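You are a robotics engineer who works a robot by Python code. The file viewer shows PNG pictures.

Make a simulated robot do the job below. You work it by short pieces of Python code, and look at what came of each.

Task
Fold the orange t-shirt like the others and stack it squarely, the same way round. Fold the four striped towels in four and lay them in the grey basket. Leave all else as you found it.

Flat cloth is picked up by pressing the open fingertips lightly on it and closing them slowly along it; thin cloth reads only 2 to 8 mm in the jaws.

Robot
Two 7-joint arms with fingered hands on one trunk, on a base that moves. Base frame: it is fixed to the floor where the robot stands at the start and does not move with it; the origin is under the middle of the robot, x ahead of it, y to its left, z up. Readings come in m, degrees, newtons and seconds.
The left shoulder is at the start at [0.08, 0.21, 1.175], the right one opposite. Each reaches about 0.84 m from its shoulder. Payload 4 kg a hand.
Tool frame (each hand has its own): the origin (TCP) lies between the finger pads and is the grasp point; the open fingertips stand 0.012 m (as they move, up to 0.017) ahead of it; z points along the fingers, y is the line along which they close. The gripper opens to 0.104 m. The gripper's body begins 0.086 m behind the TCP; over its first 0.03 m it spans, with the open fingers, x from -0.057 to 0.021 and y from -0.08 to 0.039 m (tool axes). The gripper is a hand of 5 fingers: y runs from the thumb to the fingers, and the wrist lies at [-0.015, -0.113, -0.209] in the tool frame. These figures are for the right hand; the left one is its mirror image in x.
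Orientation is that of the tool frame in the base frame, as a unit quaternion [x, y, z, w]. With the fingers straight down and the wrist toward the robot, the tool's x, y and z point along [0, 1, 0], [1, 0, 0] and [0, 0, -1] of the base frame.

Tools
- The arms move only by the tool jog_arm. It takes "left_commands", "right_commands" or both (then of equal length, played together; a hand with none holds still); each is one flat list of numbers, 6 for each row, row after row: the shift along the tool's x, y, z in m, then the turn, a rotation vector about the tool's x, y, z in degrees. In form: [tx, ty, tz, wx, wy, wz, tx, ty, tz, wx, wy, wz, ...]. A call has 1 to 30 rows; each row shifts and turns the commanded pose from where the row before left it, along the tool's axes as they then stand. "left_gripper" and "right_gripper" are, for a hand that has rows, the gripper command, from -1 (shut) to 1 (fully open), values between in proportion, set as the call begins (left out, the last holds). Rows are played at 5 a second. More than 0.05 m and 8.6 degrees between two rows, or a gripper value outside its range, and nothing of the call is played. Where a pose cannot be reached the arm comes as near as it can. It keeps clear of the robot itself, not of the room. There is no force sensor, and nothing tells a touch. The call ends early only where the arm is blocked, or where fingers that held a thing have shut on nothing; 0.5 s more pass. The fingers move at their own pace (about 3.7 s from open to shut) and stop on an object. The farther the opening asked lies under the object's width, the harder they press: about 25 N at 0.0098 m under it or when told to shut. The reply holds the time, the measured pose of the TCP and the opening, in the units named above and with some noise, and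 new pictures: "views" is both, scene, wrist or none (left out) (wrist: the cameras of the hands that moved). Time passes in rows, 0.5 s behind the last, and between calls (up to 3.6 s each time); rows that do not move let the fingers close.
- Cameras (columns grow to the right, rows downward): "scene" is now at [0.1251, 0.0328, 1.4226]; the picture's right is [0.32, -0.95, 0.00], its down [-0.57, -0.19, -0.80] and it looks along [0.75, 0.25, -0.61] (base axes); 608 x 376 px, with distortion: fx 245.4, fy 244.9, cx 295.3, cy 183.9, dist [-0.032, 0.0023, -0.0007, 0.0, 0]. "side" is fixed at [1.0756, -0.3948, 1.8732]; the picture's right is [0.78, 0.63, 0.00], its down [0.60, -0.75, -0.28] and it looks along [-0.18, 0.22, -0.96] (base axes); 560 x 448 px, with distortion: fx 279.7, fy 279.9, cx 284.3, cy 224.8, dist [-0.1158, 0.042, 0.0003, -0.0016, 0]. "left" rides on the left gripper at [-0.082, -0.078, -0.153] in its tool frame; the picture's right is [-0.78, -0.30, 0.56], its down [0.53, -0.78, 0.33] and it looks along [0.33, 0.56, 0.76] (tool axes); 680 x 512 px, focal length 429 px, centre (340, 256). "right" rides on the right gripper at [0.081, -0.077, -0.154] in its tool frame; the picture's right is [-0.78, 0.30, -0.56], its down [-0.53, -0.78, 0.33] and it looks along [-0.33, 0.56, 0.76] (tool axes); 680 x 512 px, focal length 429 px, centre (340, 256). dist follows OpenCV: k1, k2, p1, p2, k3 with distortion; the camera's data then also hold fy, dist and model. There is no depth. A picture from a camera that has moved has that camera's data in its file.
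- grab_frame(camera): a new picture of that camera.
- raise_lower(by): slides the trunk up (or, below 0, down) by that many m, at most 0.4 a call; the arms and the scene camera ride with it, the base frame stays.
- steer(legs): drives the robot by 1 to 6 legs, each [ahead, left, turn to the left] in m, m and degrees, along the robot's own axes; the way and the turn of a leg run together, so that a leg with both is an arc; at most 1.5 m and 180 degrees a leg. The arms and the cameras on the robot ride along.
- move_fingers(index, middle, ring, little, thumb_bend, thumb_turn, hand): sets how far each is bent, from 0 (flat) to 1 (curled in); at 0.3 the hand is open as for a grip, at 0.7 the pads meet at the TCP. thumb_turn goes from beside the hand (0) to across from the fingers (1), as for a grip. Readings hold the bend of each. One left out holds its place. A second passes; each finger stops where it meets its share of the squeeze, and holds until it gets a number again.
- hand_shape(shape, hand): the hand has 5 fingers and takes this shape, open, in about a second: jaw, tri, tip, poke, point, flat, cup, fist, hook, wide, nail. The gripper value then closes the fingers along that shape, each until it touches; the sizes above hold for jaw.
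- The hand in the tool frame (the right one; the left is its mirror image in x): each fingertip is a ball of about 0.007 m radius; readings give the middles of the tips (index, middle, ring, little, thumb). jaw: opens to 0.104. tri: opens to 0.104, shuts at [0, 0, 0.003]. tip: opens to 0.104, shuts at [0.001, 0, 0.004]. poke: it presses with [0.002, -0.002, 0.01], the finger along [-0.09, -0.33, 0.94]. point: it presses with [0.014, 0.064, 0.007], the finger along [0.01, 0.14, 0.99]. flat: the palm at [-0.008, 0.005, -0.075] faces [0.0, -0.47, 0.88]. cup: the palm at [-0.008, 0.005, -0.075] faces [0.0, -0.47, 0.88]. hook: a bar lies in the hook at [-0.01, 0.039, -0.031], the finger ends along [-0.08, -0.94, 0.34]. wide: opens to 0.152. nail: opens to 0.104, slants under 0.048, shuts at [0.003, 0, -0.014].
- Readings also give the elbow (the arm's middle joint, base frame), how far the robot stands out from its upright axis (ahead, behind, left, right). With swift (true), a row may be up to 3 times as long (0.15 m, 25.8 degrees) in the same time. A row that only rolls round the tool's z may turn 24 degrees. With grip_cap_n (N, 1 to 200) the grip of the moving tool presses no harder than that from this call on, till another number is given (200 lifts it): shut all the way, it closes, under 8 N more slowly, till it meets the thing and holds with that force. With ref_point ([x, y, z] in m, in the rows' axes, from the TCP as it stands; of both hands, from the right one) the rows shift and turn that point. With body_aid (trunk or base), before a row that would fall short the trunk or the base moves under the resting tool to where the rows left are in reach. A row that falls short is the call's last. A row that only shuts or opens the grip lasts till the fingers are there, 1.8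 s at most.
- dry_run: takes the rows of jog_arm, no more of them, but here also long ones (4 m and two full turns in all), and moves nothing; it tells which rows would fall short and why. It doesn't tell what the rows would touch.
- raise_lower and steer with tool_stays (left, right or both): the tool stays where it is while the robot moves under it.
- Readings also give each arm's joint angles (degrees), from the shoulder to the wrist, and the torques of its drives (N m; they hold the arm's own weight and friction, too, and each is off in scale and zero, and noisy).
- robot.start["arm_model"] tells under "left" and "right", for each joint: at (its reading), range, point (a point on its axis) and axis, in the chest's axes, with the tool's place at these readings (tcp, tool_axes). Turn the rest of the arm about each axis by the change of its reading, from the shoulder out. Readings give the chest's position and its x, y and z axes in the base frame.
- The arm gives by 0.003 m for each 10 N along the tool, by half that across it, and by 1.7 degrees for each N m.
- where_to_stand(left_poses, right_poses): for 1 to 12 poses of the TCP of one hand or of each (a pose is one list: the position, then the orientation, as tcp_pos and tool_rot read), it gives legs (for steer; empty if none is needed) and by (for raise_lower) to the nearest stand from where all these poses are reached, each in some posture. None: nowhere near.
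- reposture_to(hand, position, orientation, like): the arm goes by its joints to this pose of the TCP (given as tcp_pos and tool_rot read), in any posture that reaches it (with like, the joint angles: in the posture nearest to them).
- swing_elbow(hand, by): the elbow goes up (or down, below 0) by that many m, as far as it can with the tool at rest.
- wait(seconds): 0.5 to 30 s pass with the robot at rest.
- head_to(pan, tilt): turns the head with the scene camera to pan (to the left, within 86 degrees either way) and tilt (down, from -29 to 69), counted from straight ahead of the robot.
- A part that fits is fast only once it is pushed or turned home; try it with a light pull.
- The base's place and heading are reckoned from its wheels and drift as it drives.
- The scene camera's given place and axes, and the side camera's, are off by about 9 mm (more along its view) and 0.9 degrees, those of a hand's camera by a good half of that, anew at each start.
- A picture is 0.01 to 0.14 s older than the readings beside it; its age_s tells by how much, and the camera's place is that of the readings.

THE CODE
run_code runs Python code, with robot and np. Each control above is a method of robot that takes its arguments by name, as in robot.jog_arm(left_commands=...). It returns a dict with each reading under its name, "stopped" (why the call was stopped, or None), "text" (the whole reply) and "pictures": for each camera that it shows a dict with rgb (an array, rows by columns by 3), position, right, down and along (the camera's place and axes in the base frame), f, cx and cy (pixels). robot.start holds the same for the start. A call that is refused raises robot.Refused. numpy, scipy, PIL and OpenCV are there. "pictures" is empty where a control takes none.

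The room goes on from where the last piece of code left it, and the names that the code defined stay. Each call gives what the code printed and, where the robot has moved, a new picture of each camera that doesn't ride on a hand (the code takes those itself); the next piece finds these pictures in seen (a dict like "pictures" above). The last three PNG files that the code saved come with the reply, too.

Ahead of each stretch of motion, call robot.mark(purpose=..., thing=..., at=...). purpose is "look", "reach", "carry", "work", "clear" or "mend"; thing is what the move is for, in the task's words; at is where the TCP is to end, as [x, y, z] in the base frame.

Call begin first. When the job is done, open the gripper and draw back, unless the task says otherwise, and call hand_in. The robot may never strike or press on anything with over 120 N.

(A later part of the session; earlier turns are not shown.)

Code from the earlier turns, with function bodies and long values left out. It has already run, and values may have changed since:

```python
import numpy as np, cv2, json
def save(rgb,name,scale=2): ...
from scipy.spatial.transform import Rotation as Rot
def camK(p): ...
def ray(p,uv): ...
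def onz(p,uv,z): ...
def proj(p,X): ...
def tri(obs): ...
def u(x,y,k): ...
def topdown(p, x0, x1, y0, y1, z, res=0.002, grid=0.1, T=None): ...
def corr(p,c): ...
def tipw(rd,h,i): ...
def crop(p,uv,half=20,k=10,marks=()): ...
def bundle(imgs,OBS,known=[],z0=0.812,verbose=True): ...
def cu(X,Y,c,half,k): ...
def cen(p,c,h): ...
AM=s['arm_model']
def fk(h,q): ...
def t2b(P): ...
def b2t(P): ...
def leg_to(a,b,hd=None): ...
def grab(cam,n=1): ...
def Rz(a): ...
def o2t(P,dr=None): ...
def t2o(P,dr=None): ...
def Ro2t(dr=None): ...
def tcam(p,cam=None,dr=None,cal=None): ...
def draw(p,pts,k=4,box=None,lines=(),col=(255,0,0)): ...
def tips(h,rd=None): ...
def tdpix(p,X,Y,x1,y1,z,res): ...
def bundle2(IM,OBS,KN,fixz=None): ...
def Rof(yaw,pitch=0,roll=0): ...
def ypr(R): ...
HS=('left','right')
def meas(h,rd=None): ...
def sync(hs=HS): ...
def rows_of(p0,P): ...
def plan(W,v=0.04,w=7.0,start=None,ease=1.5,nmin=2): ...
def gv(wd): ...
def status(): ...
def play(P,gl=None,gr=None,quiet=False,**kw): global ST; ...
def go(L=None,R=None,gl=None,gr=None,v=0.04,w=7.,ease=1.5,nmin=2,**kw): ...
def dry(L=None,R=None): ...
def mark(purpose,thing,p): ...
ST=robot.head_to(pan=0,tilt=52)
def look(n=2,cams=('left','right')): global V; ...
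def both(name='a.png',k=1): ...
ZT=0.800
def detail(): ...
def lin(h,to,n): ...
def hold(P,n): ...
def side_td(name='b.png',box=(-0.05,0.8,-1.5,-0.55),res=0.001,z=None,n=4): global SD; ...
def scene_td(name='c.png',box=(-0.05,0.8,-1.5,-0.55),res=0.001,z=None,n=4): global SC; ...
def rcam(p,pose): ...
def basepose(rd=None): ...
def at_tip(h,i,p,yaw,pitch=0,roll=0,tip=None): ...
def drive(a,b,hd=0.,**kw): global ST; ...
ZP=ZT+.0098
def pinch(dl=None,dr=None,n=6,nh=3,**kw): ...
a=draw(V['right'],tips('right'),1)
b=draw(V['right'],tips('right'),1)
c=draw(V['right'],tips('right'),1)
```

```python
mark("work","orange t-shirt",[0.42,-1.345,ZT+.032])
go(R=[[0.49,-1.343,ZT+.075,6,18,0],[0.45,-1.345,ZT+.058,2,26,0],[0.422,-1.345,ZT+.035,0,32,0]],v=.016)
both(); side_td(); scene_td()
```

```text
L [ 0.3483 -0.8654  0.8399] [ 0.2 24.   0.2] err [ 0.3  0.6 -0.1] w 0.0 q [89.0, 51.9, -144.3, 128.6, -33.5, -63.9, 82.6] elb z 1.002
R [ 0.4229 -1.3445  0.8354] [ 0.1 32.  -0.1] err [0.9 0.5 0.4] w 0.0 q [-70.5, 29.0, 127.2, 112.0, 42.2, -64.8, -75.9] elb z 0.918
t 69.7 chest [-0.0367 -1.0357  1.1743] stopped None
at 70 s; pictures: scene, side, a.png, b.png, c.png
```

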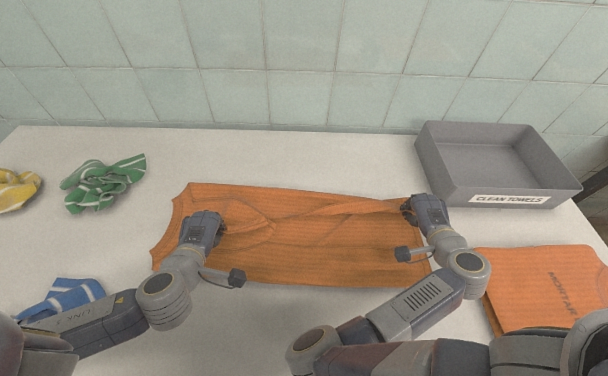

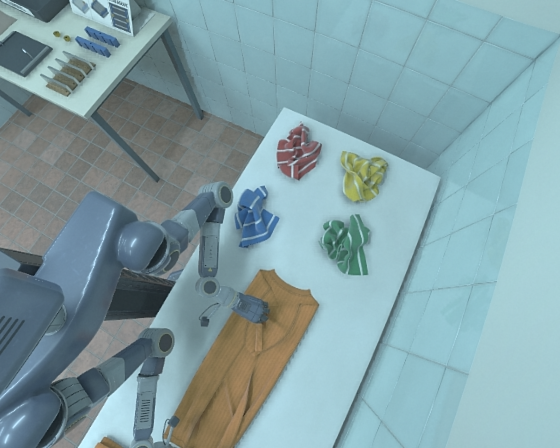

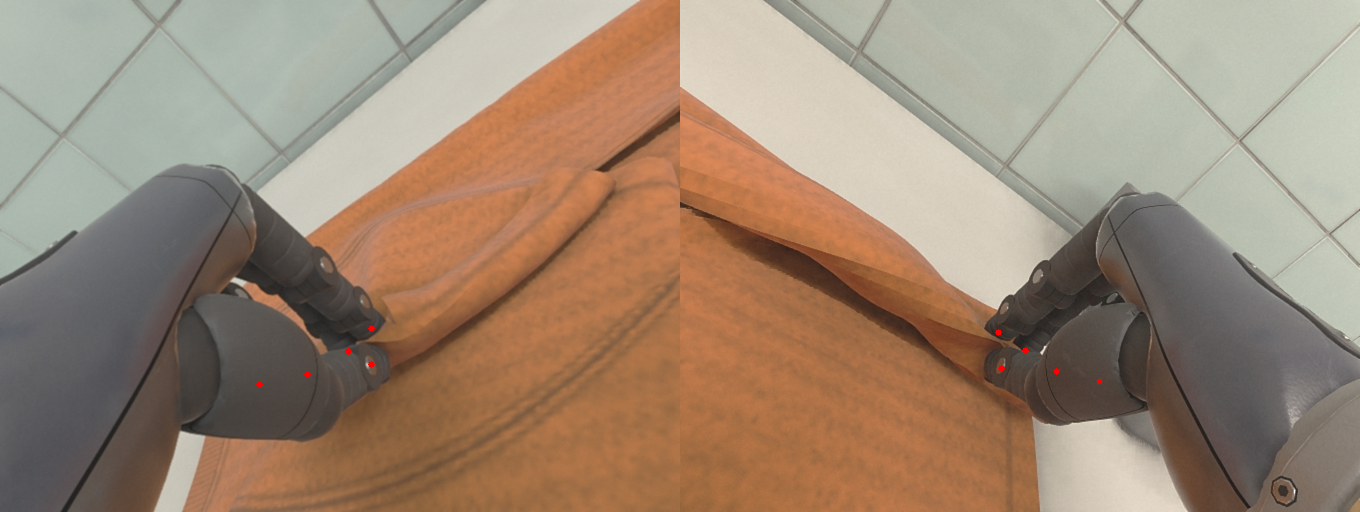

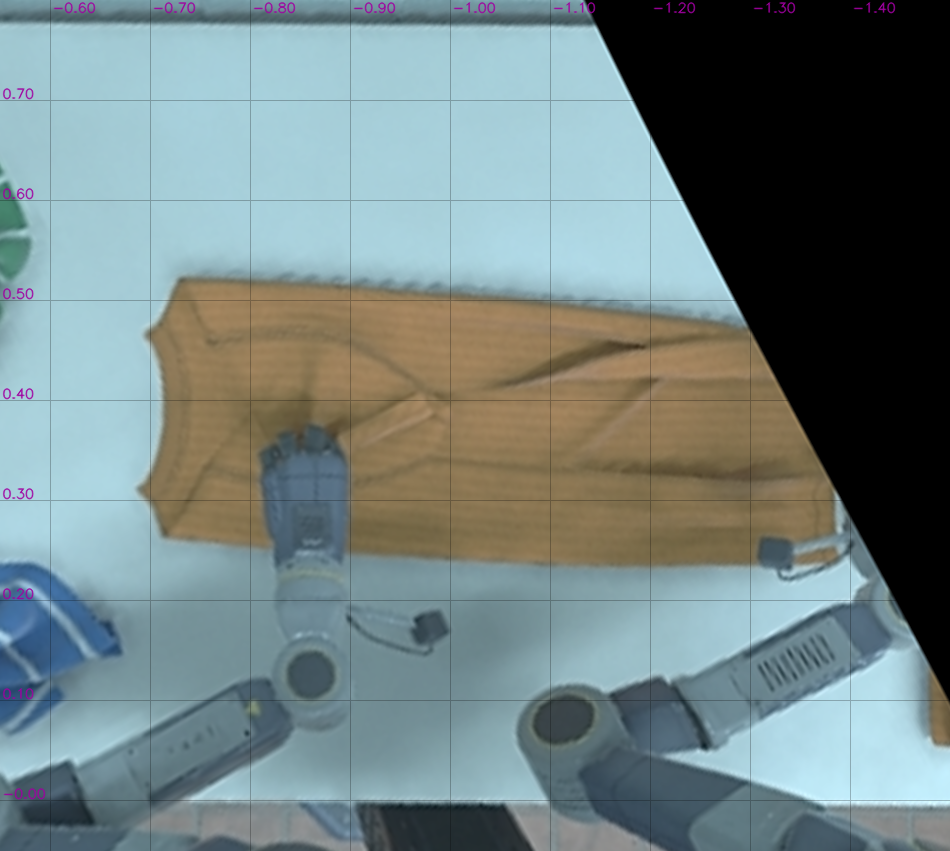

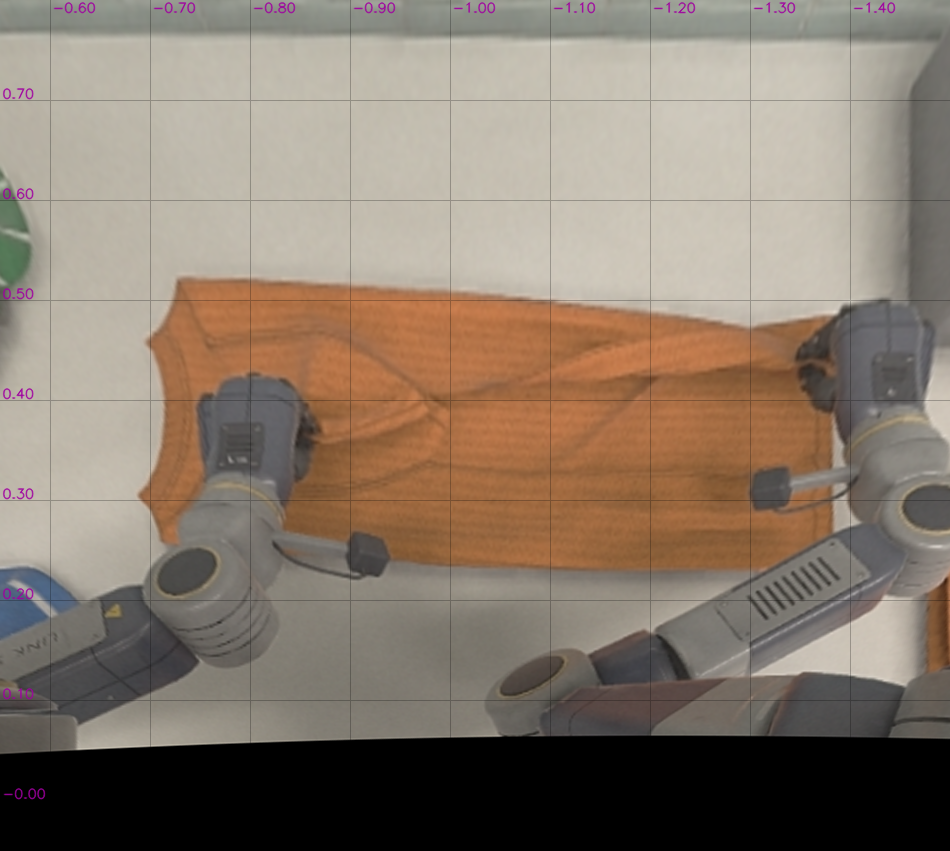

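```python
mark("mend","orange t-shirt",[0.555,-1.335,ZT+.02])
go(R=[[0.46,-1.342,ZT+.06,0,20,0],[0.51,-1.338,ZT+.058,0,5,0],[0.555,-1.335,ZT+.022,0,-8,0]],v=.018)
look(); a=draw(V['right'],tips('right'),1); scene_td('b.png')
PR=lin('right',[0.565,-1.335,ZT+.022,0,-2,0],4)
P=plan({'right':[[0.585,-1.335,ZT+.028,0,0,0],[0.585,-1.335,ZT+.06,0,0,0]]},v=.012,start={'right':PR[-1]})
play({'right':np.vstack([PR,P['right']])},gr=.04)
look(); b=draw(V['right'],tips('right'),1)
save(np.hstack([a,b]),'a.png',1);scene_td()
```

```text
L [ 0.3484 -0.8656  0.84  ] [ 0.2 24.   0.2] err [ 0.4  0.4 -0. ] w 0.0 q [89.1, 52.0, -144.5, 128.7, -33.7, -64.0, 82.7] elb z 1.003
R [ 0.5553 -1.3353  0.8222] [ 0.1 -8.2  0.1] err [ 0.3 -0.3  0.2] w 0.0 q [-18.1, 50.4, 59.3, 72.9, -24.4, -78.2, -38.7] elb z 0.975
t 72.5 chest [-0.0357 -1.0359  1.1743] stopped None
L [ 0.3483 -0.8656  0.84  ] [ 0.2 24.   0.2] err [ 0.3  0.4 -0. ] w 0.0 q [89.1, 52.0, -144.5, 128.8, -33.6, -64.0, 82.7] elb z 1.002
R [ 0.5854 -1.3354  0.86  ] [-0.1 -0.2 -0.1] err [ 0.4 -0.4 -0. ] w 0.0387 q [-18.4, 53.0, 59.1, 74.8, -21.5, -75.0, -40.2] elb z 0.985
t 75.1 chest [-0.0358 -1.0359  1.174 ] stopped None
at 75 s; pictures: scene, side, b.png, a.png, c.png
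```

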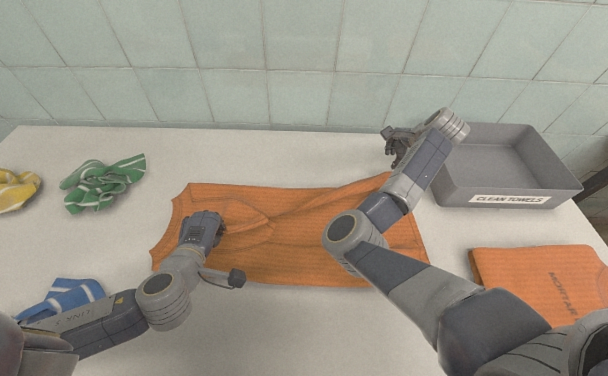

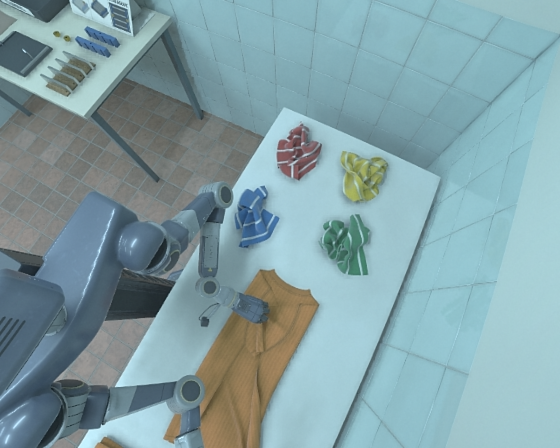

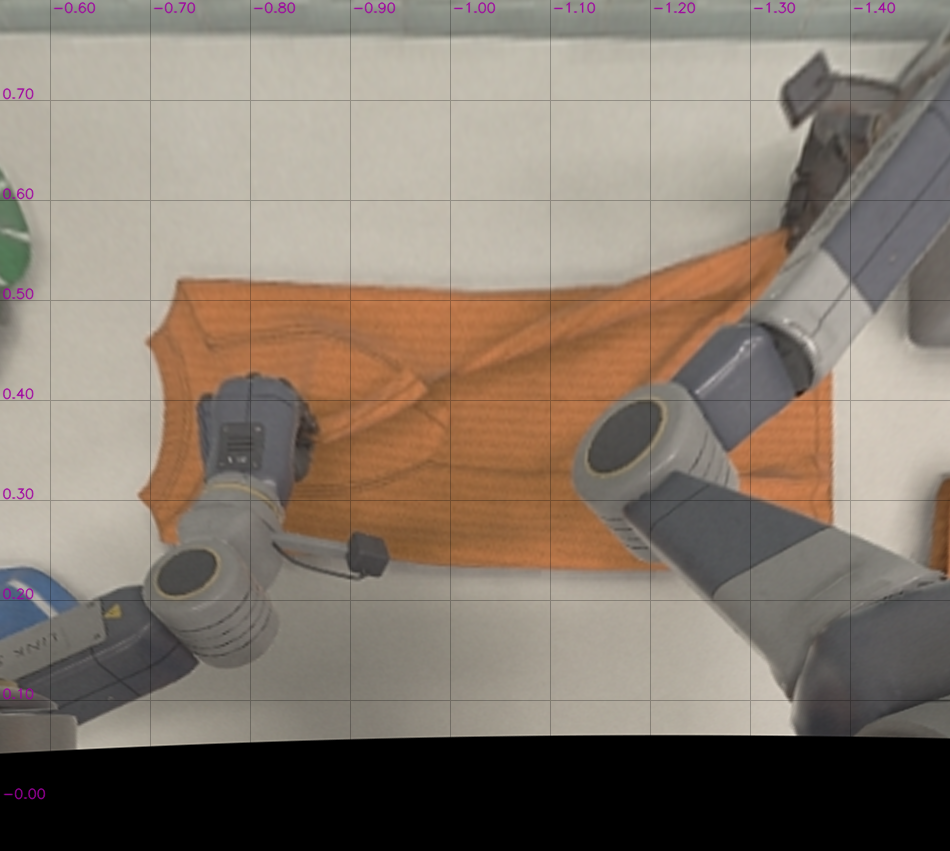

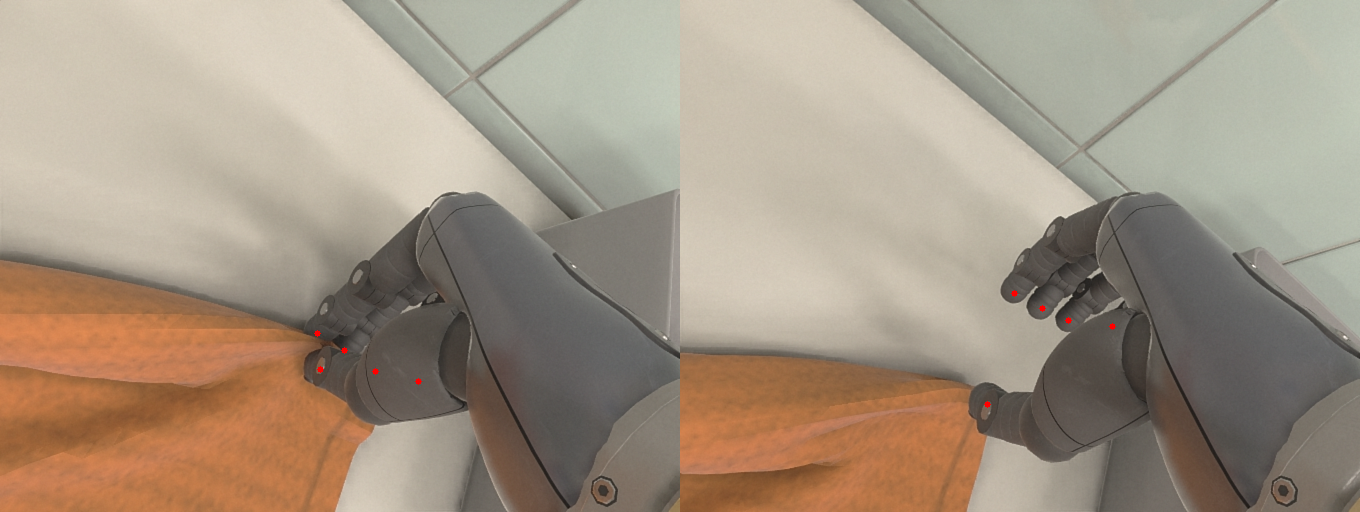

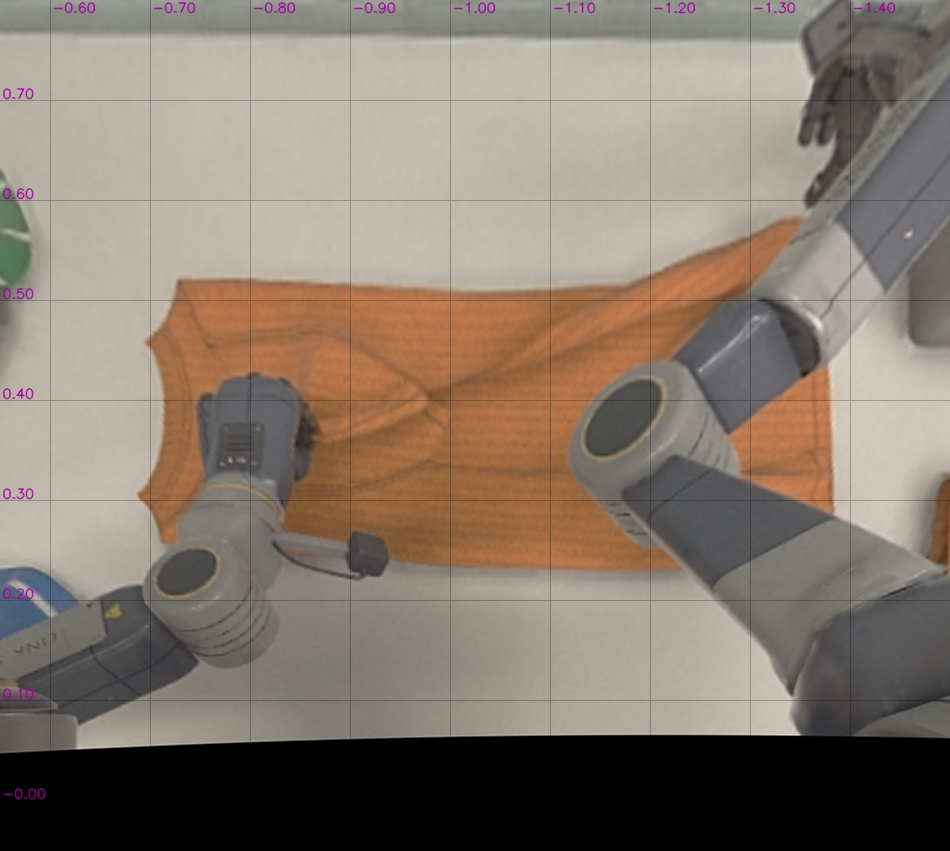

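```python
look(4)
save(crop(V['right'],(200,400),200,3)[:930],'a.png',1)
save(topdown(V['right'],0.45,0.65,-1.42,-1.15,ZT+.008,res=0.0003,grid=.05),'b.png',1)
save(crop(V['left'],(560,120),130,4),'c.png',1)
```

```text
at 75 s; pictures: a.png, b.png, c.png
```

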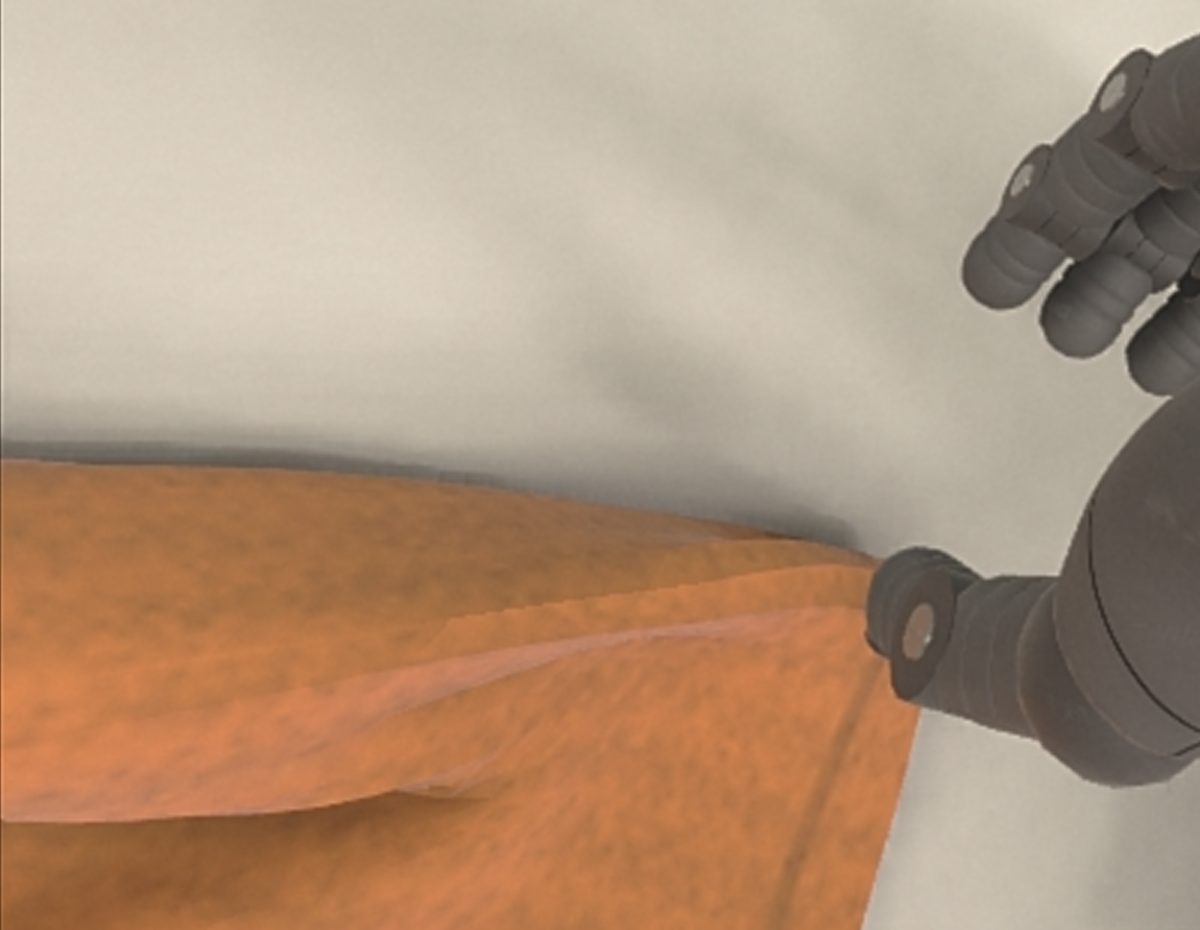

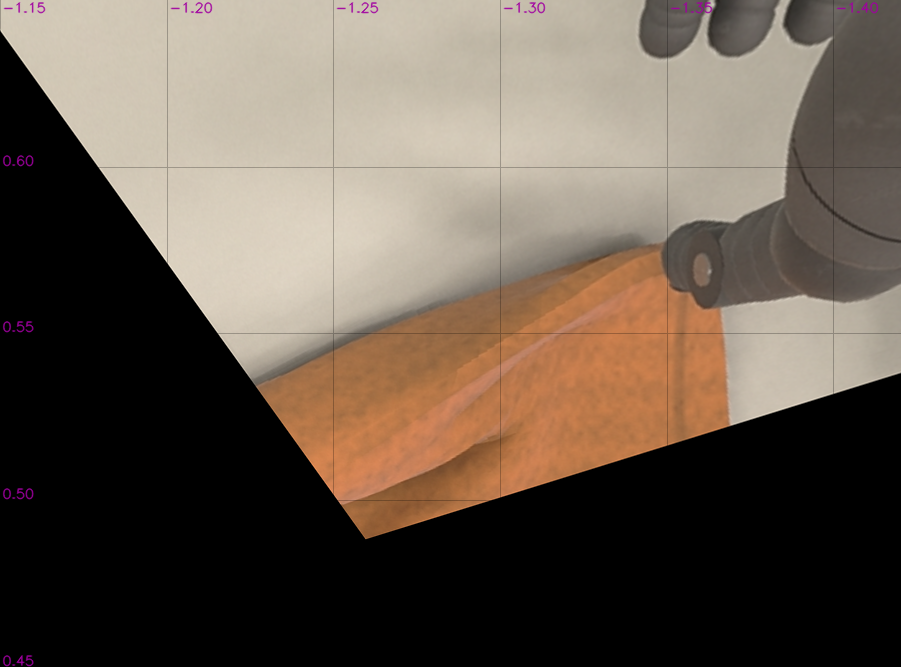

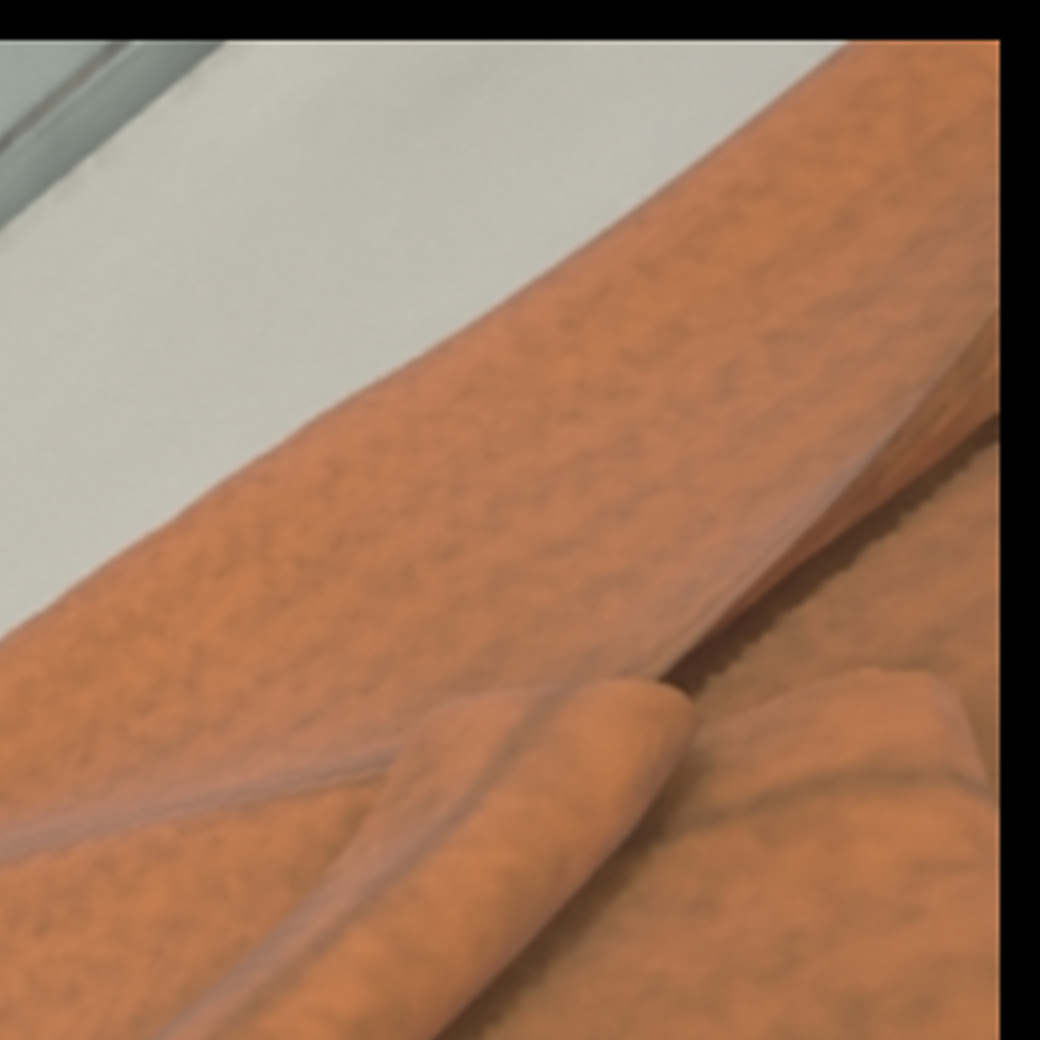

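```python
go(R=[[0.572,-1.336,ZT+.035,12,0.5,0],[0.571,-1.336,ZP+.001,12,0.5,0]],gr=.027,v=[.012,.008])
look(); a=draw(V['right'],tips('right'),1)
pinch(None,0.,n=4)
look(); b=draw(V['right'],tips('right'),1)
go(R=[[0.562,-1.338,ZT+.04,10,5,0],[0.53,-1.342,ZT+.068,6,15,0],[0.49,-1.345,ZT+.062,2,27,0],[0.468,-1.346,ZT+.04,0,36,0]],v=.016)
look(); c=draw(V['right'],tips('right'),1)
save(np.hstack([a,b]),'a.png',1); save(c,'b.png',1.5); scene_td()
```

```text
L [ 0.3476 -0.8652  0.8403] [ 0.2 24.1  0.2] err [-0.4  0.8  0.3] w 0.0 q [89.1, 52.0, -144.4, 128.8, -33.5, -64.0, 82.6] elb z 1.002
R [ 0.5719 -1.3362  0.8142] [12.1  0.3 -0.1] err [ 0.9 -0.2  3.4] w 0.0267 q [-15.4, 48.7, 61.3, 71.5, -11.4, -75.3, -55.4] elb z 0.969
t 76.7 chest [-0.0368 -1.0355  1.1738] stopped None
L [ 0.3479 -0.8653  0.8401] [ 0.2 24.   0.2] err [-0.1  0.7  0.1] w 0.0 q [89.0, 52.0, -144.3, 128.8, -33.4, -64.0, 82.6] elb z 1.002
R [ 0.5719 -1.337   0.8146] [12.   0.4 -0.2] err [ 0.9 -1.   3.8] w 0.0 q [-15.4, 48.7, 61.3, 71.5, -11.4, -75.3, -55.5] elb z 0.969
t 79.5 chest [-0.037  -1.0357  1.1737] stopped None
L [ 0.3482 -0.8655  0.8398] [ 0.2 24.   0.2] err [ 0.2  0.5 -0.2] w 0.0 q [89.0, 51.9, -144.3, 128.7, -33.3, -64.0, 82.5] elb z 1.002
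R [ 0.469  -1.3463  0.8405] [ 0.4 36.1 -0.5] err [ 1.  -0.3  0.5] w 0.0 q [-67.1, 23.0, 115.5, 105.2, 45.2, -55.3, -72.3] elb z 0.901
t 82.0 chest [-0.0368 -1.0356  1.1737] stopped None
at 82 s; pictures: scene, side, a.png, b.png, c.png
```

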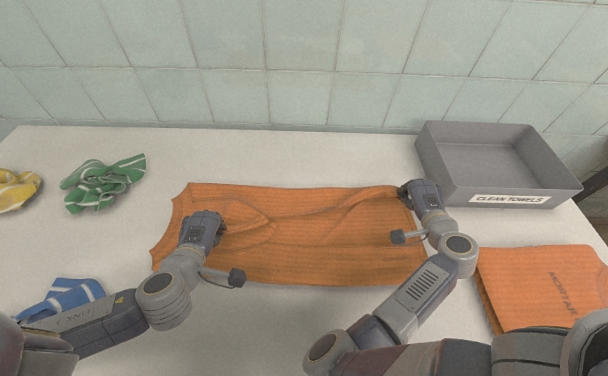

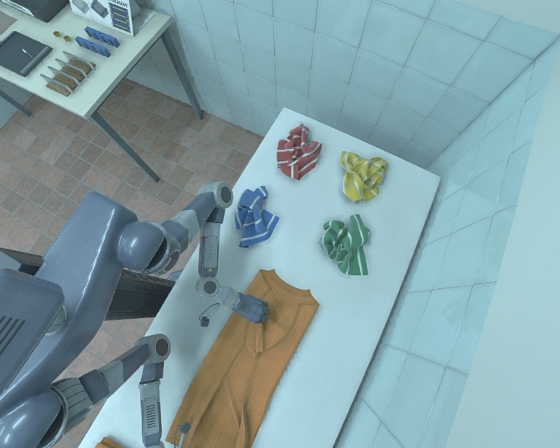

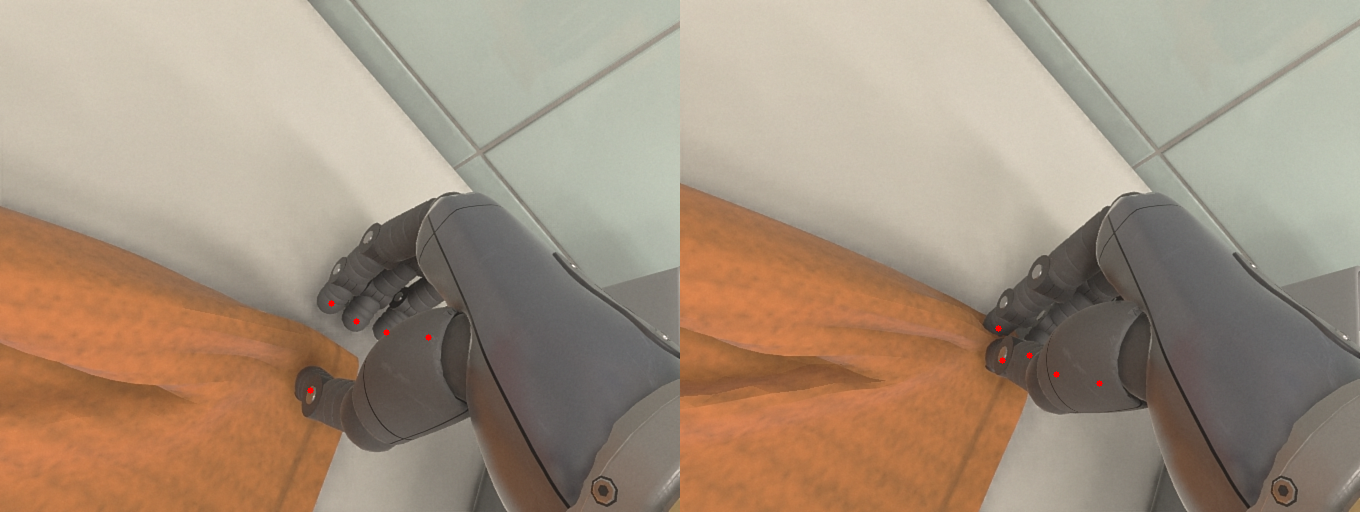

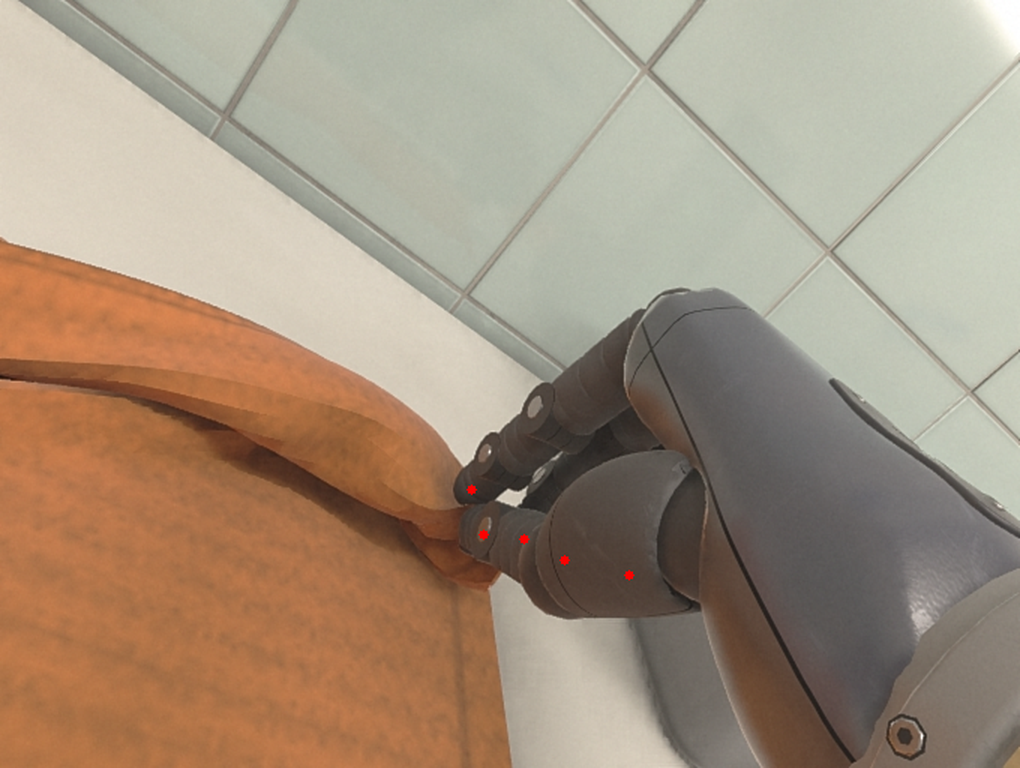

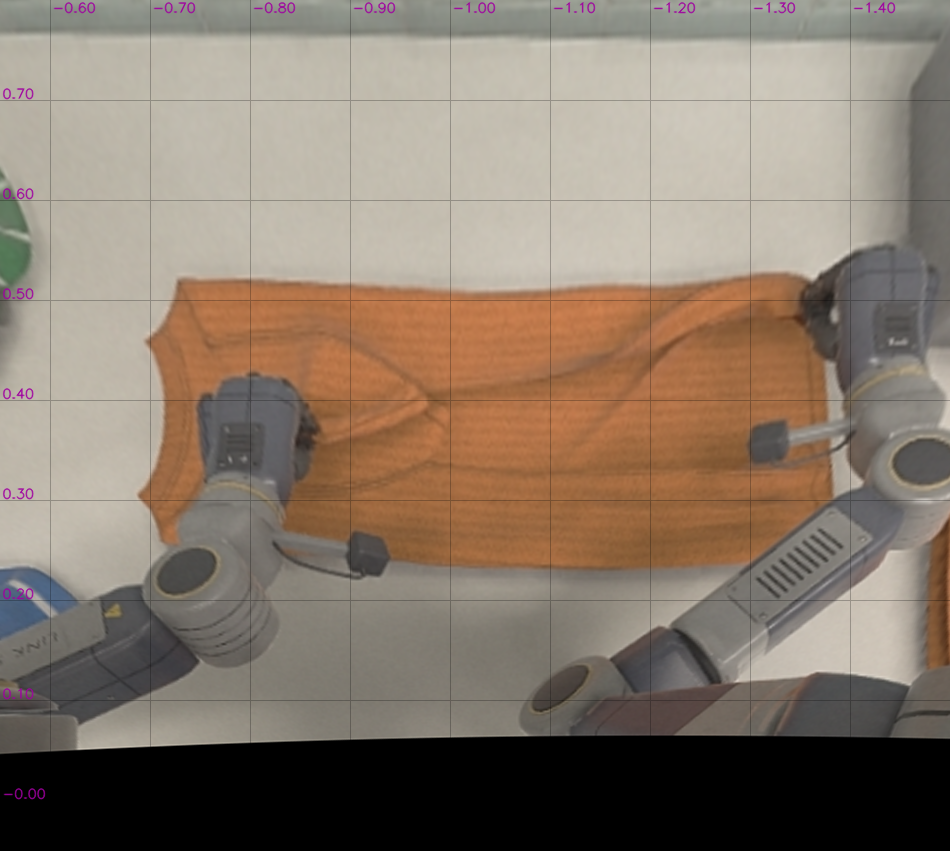

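```python
mark("clear","orange t-shirt",[0.31,-0.885,ZT+.08])
go(L=[[0.348,-0.866,ZT+.033,0,12,0]],R=[[0.455,-1.346,ZT+.028,0,20,0]],v=.008,w=5,quiet=True)
PL=lin('left',[0.36,-0.872,ZT+.031,0,0,0],6); PR=lin('right',[0.47,-1.343,ZT+.028,0,0,0],6)
P=plan({'left':[[0.357,-0.89,ZT+.0285,8,-7,0],[0.305,-0.905,ZT+.0275,8,-7,0],[0.29,-0.905,ZT+.05,4,-7,0],[0.32,-0.89,ZT+.10,0,-5,0]],
        'right':[[0.468,-1.335,ZT+.0245,0,-7,0],[0.40,-1.337,ZT+.0235,0,-7,0],[0.38,-1.337,ZT+.05,0,-7,0],[0.37,-1.337,ZT+.10,0,-5,0]]},v=[.01,.013,.015,.025],start={'left':PL[-1],'right':PR[-1]})
r=dry(L=np.vstack([PL,P['left']])[::2],R=np.vstack([PR,P['right']])[::2])
play({'left':np.vstack([PL,P['left']]),'right':np.vstack([PR,P['right']])},gl=.04,gr=.04)
both(); side_td(); scene_td()
```

```text
every row is in reach
left fingertips at the last pose, as now bent (base frame): [[1.004, -0.505, 0.886], [0.997, -0.493, 0.888], [0.992, -0.473, 0.892], [0.992, -0.458, 0.904], [0.989, -0.503, 0.89]]
right fingertips at the last pose, as now bent (base frame): [[1.147, -0.916, 0.887], [1.146, -0.937, 0.888], [1.148, -0.951, 0.892], [1.154, -0.966, 0.904], [1.138, -0.925, 0.89]]
L [ 0.3201 -0.8903  0.9009] [ 0.1 -5.2 -0.1] err [ 0.1 -0.3  0.9] w 0.039 q [57.8, 51.5, -92.6, 134.0, 28.6, -100.4, 61.0] elb z 0.989
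R [ 0.3705 -1.3372  0.9003] [ 0.2 -5.1  0.1] err [ 0.5 -0.2  0.3] w 0.04 q [-30.4, 35.3, 67.7, 121.0, -12.7, -108.5, -47.5] elb z 0.925
t 88.2 chest [-0.0361 -1.0361  1.1745] stopped None
at 88 s; pictures: scene, side, a.png, b.png, c.png
```

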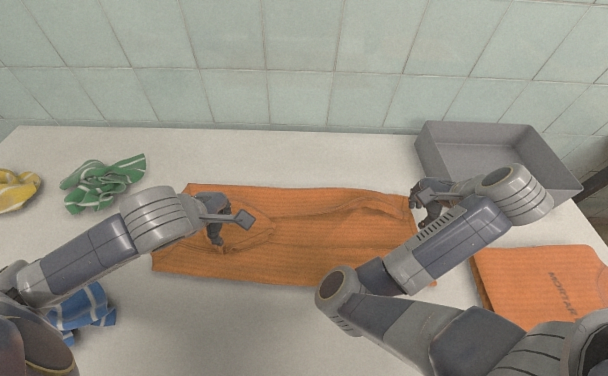

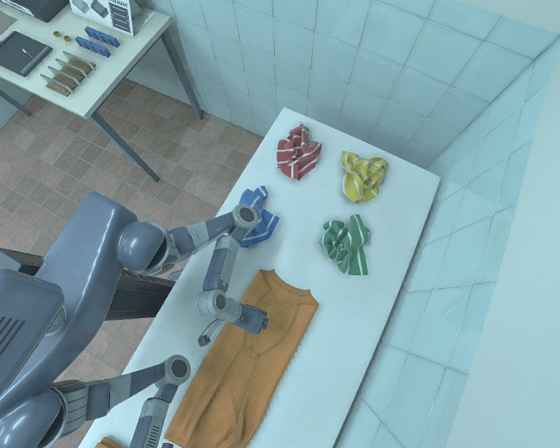

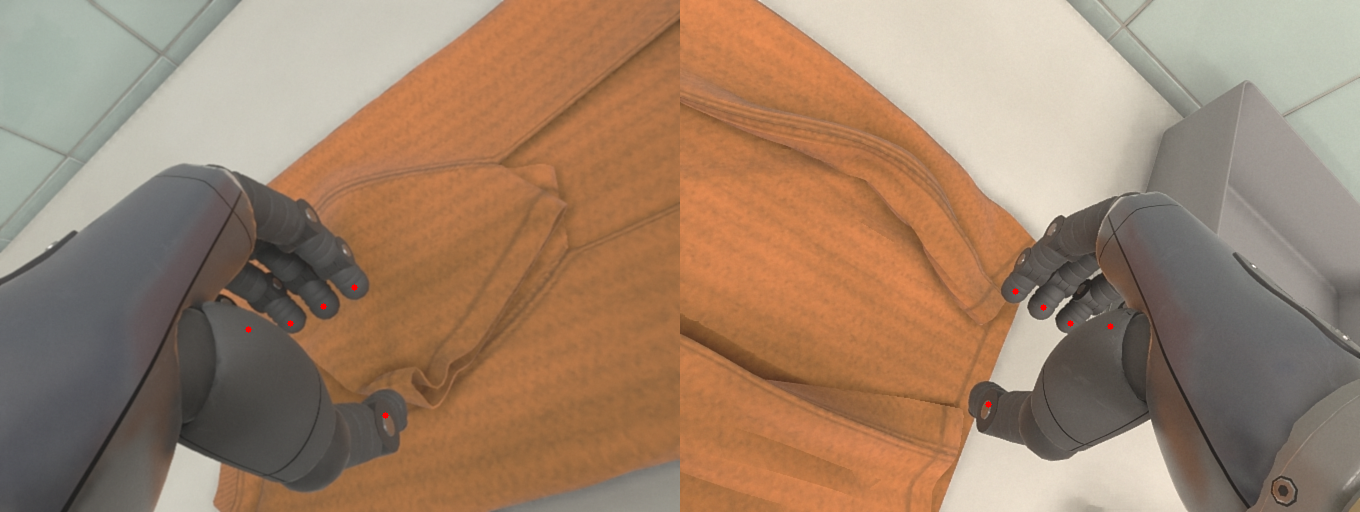

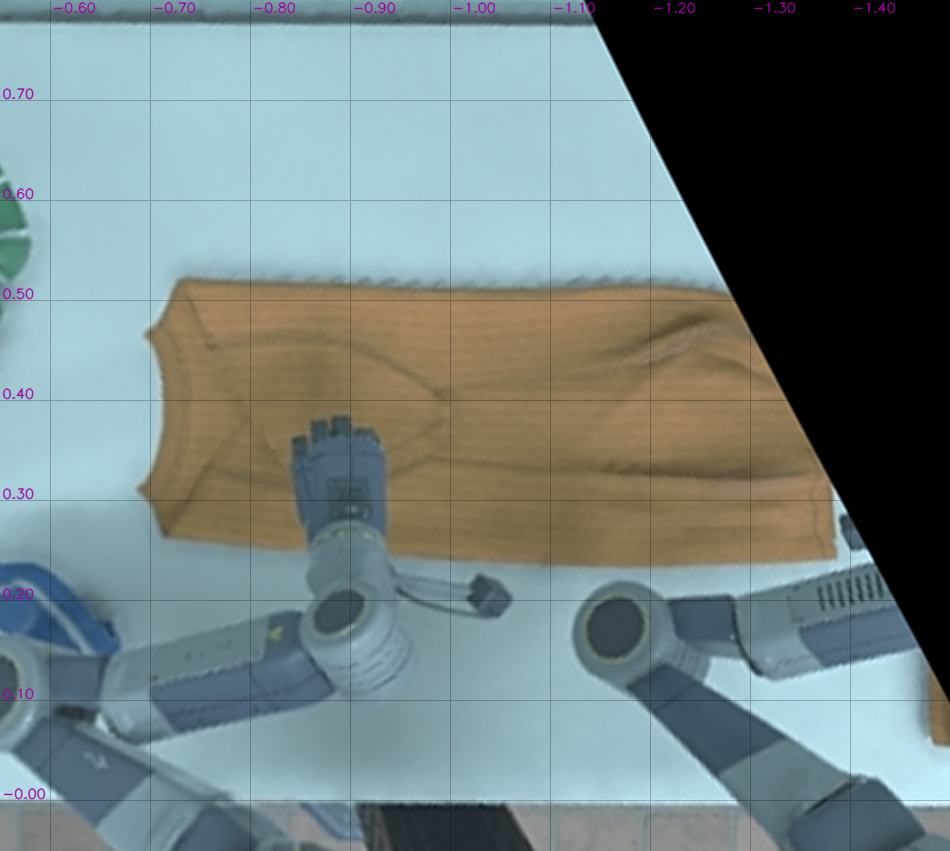

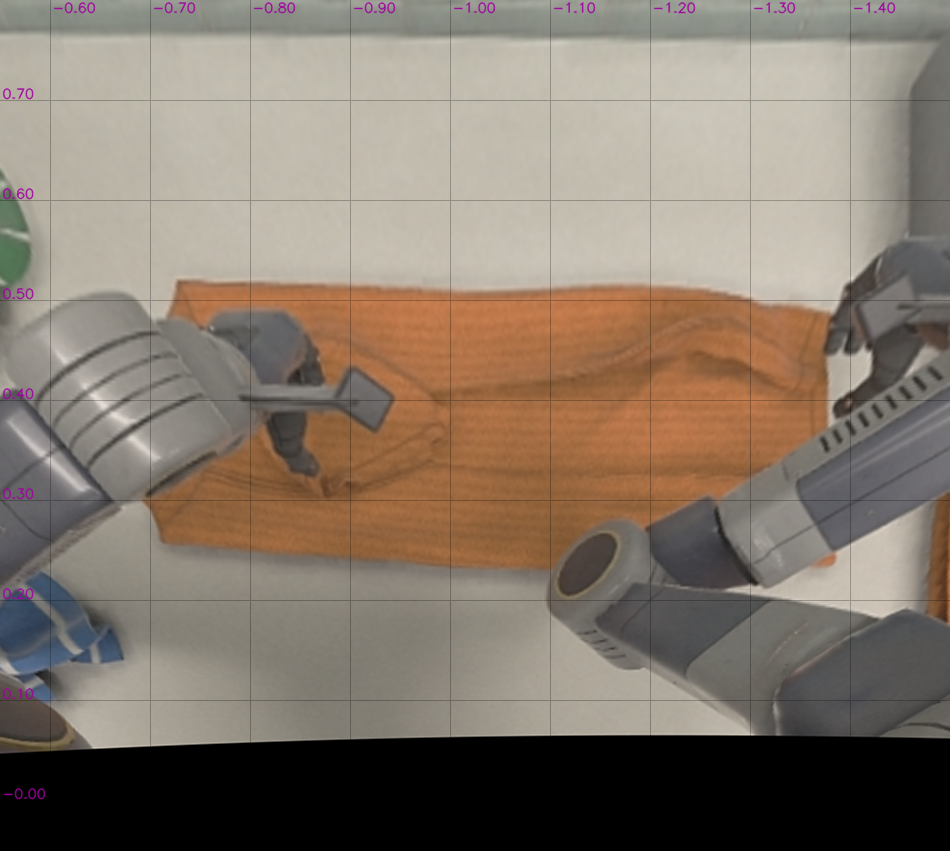

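```python
def _prep(h):
    m=AM[h]; A=np.array(m['axis']); A=A/np.linalg.norm(A,axis=1)[:,None]
    K=np.array([[[0,-a[2],a[1]],[a[2],0,-a[0]],[-a[1],a[0],0]] for a in A])
    U,_,Vt=np.linalg.svd(np.array(m['tool_axes']).T)
    return dict(A=A,K=K,K2=K@K,P=np.array(m['point']),at=np.radians(m['at']),tcp=np.array(m['tcp']),R=U@Vt,lim=np.radians(m['range']))
MM={h:_prep(h) for h in HS}
def fk2(h,q):
    m=MM[h]; R=np.eye(3); t=np.zeros(3); pts=np.zeros((7,3)); axs=np.zeros((7,3)); d=q-m['at']; S=np.sin(d);C=1-np.cos(d)
    for j in range(7):
        p=m['P'][j]; pts[j]=R@p+t; axs[j]=R@m['A'][j]
        R=R@(np.eye(3)+S[j]*m['K'][j]+C[j]*m['K2'][j]); t=pts[j]-R@p
    return R@m['tcp']+t,R@m['R'],pts,axs
def ik(h,p,R,q,it=60,bias=True):
    m=MM[h]; q=q.copy(); mid=m['lim'].mean(1); half=(m['lim'][:,1]-m['lim'][:,0])/2
    for i in range(it):
        pp,RR,pts,axs=fk2(h,q); e=np.concatenate([p-pp,0.3*Rot.from_matrix(R@RR.T).as_rotvec()])
        J=np.vstack([np.cross(axs,pp-pts).T,0.3*axs.T]); Ji=J.T@np.linalg.inv(J@J.T+1e-4*np.eye(6))
        dq=Ji@e
        if bias and i<it-12:
            x=(q-mid)/half; dq+=(np.eye(7)-Ji@J)@(-0.4*x**5-0.05*x)
        n=np.abs(dq).max(); q=np.clip(q+dq*min(1,.3/max(n,1e-9)),m['lim'][:,0],m['lim'][:,1])
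    pp,RR,pts,axs=fk2(h,q); err=np.linalg.norm(p-pp)+0.3*Rot.from_matrix(R@RR.T).magnitude()
    return q,err,pts
def segd(a,b,c,d):
    A=np.linspace(a,b,9)[:,None];B=np.linspace(c,d,9)[None]; return np.linalg.norm(A-B,axis=2).min()
def caps(h,p,R,pts):
    sx=1 if h=='right' else -1; T=lambda x,y,z:p+R@np.array([sx*x,y,z])
    return [(pts[1],pts[3],.06),(pts[3],pts[5],.055),(pts[5],T(-.015,-.04,-.11),.055),(T(-.015,-.01,-.09),T(-.01,0.005,-.03),.045),(T(.081,-.077,-.154),T(.04,-.08,-.16),.025)]
def check(base,L=None,R=None,zc=None,q0=None,verbose=True):
    zc=zc or ST['chest position'][2]; Rb=Rz(np.radians(base[2])); o=np.array([base[0],base[1],zc])
    q={h:np.radians(ST[h+'_joint angles']) if q0 is None else q0[h] for h in HS}; W={h:x for h,x in zip(HS,(L,R)) if x is not None}
    n=len(next(iter(W.values()))); worst=0
    for i in range(n):
        cp={};line=''
        for h in W:
            x=np.array(W[h][i],float); p=Rb.T@(x[:3]-o); Rm=Rb.T@Rof(*x[3:])
            q[h],e,pts=ik(h,p,Rm,q[h]); cp[h]=caps(h,p,Rm,pts); worst=max(worst,e)
            mg=np.degrees(np.minimum(q[h]-MM[h]['lim'][:,0],MM[h]['lim'][:,1]-q[h]))
            body=min(segd(a,b,np.array([0,-.21,.04]),np.array([0,.21,.04]))-r-.10 for a,b,r in cp[h][2:])
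            line+='%s err %.3f lim j%d %3.0f d %.2f elbz %.2f body %.2f | '%(h[0],e,mg.argmin()+1,mg.min(),np.linalg.norm(pts[5]-pts[1]),pts[3][2]+zc,body)
        if len(cp)==2: line+='gap %.3f'%min(segd(a,b,c,d)-r1-r2 for a,b,r1 in cp['left'] for c,d,r2 in cp['right'])
        if verbose: print(i,line)
    return q
z=ZT+.012
print('lateral pull, hem grip, lift')
L=[[.25,-.86,z,0,0,0],[.06,-.92,z,0,0,0],[.29,-1.42,z,-35,0,0],[.29,-1.5,z+.2,-35,0,0]]
R=[[.25,-1.36,z,15,0,0],[.06,-1.42,z,15,0,0],[.06,-1.42,z,15,0,0],[.06,-1.5,z+.2,15,0,0]]
for base in [(-.3,-1.25,0),(-.28,-1.27,-10),(-.3,-1.3,0)]:
    print(base); check(base,L,R)
```

```text
lateral pull, hem grip, lift
(-0.3, -1.25, 0)
0 l err 0.000 lim j6  44 d 0.44 elbz 0.92 body 0.36 | r err 0.000 lim j6  40 d 0.40 elbz 0.89 body 0.33 | gap 0.293
1 l err 0.000 lim j4  27 d 0.27 elbz 0.88 body 0.19 | r err 0.000 lim j4  20 d 0.23 elbz 0.89 body 0.16 | gap 0.287
2 l err 0.000 lim j4  40 d 0.55 elbz 0.98 body 0.39 | r err 0.000 lim j4  20 d 0.23 elbz 0.89 body 0.16 | gap 0.072
3 l err 0.000 lim j4  24 d 0.58 elbz 1.11 body 0.35 | r err 0.000 lim j4  14 d 0.20 elbz 1.07 body 0.11 | gap 0.072
(-0.28, -1.27, -10)
0 l err 0.000 lim j6  37 d 0.41 elbz 0.90 body 0.32 | r err 0.000 lim j6  42 d 0.42 elbz 0.90 body 0.33 | gap 0.287
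1 l err 0.000 lim j4  25 d 0.26 elbz 0.88 body 0.16 | r err 0.000 lim j4  24 d 0.25 elbz 0.88 body 0.17 | gap 0.231
2 l err 0.000 lim j6  48 d 0.48 elbz 0.93 body 0.37 | r err 0.000 lim j4  24 d 0.25 elbz 0.88 body 0.17 | gap 0.072
3 l err 0.000 lim j6  29 d 0.51 elbz 1.05 body 0.35 | r err 0.000 lim j4  15 d 0.21 elbz 1.12 body 0.12 | gap 0.072
(-0.3, -1.3, 0)
0 l err 0.000 lim j6  45 d 0.46 elbz 0.93 body 0.38 | r err 0.000 lim j6  41 d 0.41 elbz 0.90 body 0.33 | gap 0.289
1 l err 0.000 lim j6  26 d 0.30 elbz 0.87 body 0.21 | r err 0.000 lim j4  21 d 0.24 elbz 0.89 body 0.16 | gap 0.241
2 l err 0.000 lim j4  51 d 0.52 elbz 0.96 body 0.39 | r err 0.000 lim j4  21 d 0.24 elbz 0.89 body 0.16 | gap 0.072
3 l err 0.000 lim j6  36 d 0.54 elbz 1.08 body 0.35 | r err 0.000 lim j4  11 d 0.19 elbz 1.12 body 0.10 | gap 0.072
at 88 s; pictures: none, as the robot has not moved
```

```python
mark("reach","orange t-shirt",[0.25,-0.86,ZT+.012])
drive(-0.28,-1.25,-8,tool_stays='both')
ST=robot.raise_lower(by=0.06,tool_stays='both'); sync(); status()
look(); scene_td('c.png',box=(-0.05,0.8,-1.95,-0.6))
save(np.hstack([draw(V[h],tips(h),1) for h in HS]),'a.png',1)
```

```text
base [-0.2812 -1.2473 -0.1363] None
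L [ 0.3223 -0.8865  0.8996] [ 0.  -4.9 -0.2] err [0. 0. 0.] w 0.039 q [68.7, 67.2, -72.0, 77.9, 57.6, -69.6, 11.1] elb z 1.052
R [ 0.3738 -1.3329  0.8997] [ 0.2 -5.1 -0.1] err [0. 0. 0.] w 0.04 q [-38.4, 65.1, 44.7, 50.9, -39.0, -71.5, -3.8] elb z 1.035
t 95.4 chest [-0.2802 -1.2465  1.1739] stopped None
L [ 0.3222 -0.8865  0.8991] [ 0.  -5.  -0.2] err [0. 0. 0.] w 0.039 q [69.0, 61.3, -75.7, 74.7, 53.7, -62.9, 9.3] elb z 1.084
R [ 0.3732 -1.3335  0.8987] [ 0.2 -5.1 -0.1] err [0. 0. 0.] w 0.04 q [-37.8, 60.2, 45.9, 47.3, -37.6, -64.1, -2.4] elb z 1.071
t 96.9 chest [-0.2801 -1.2467  1.2325] stopped None
at 97 s; pictures: scene, side, c.png, a.png
```

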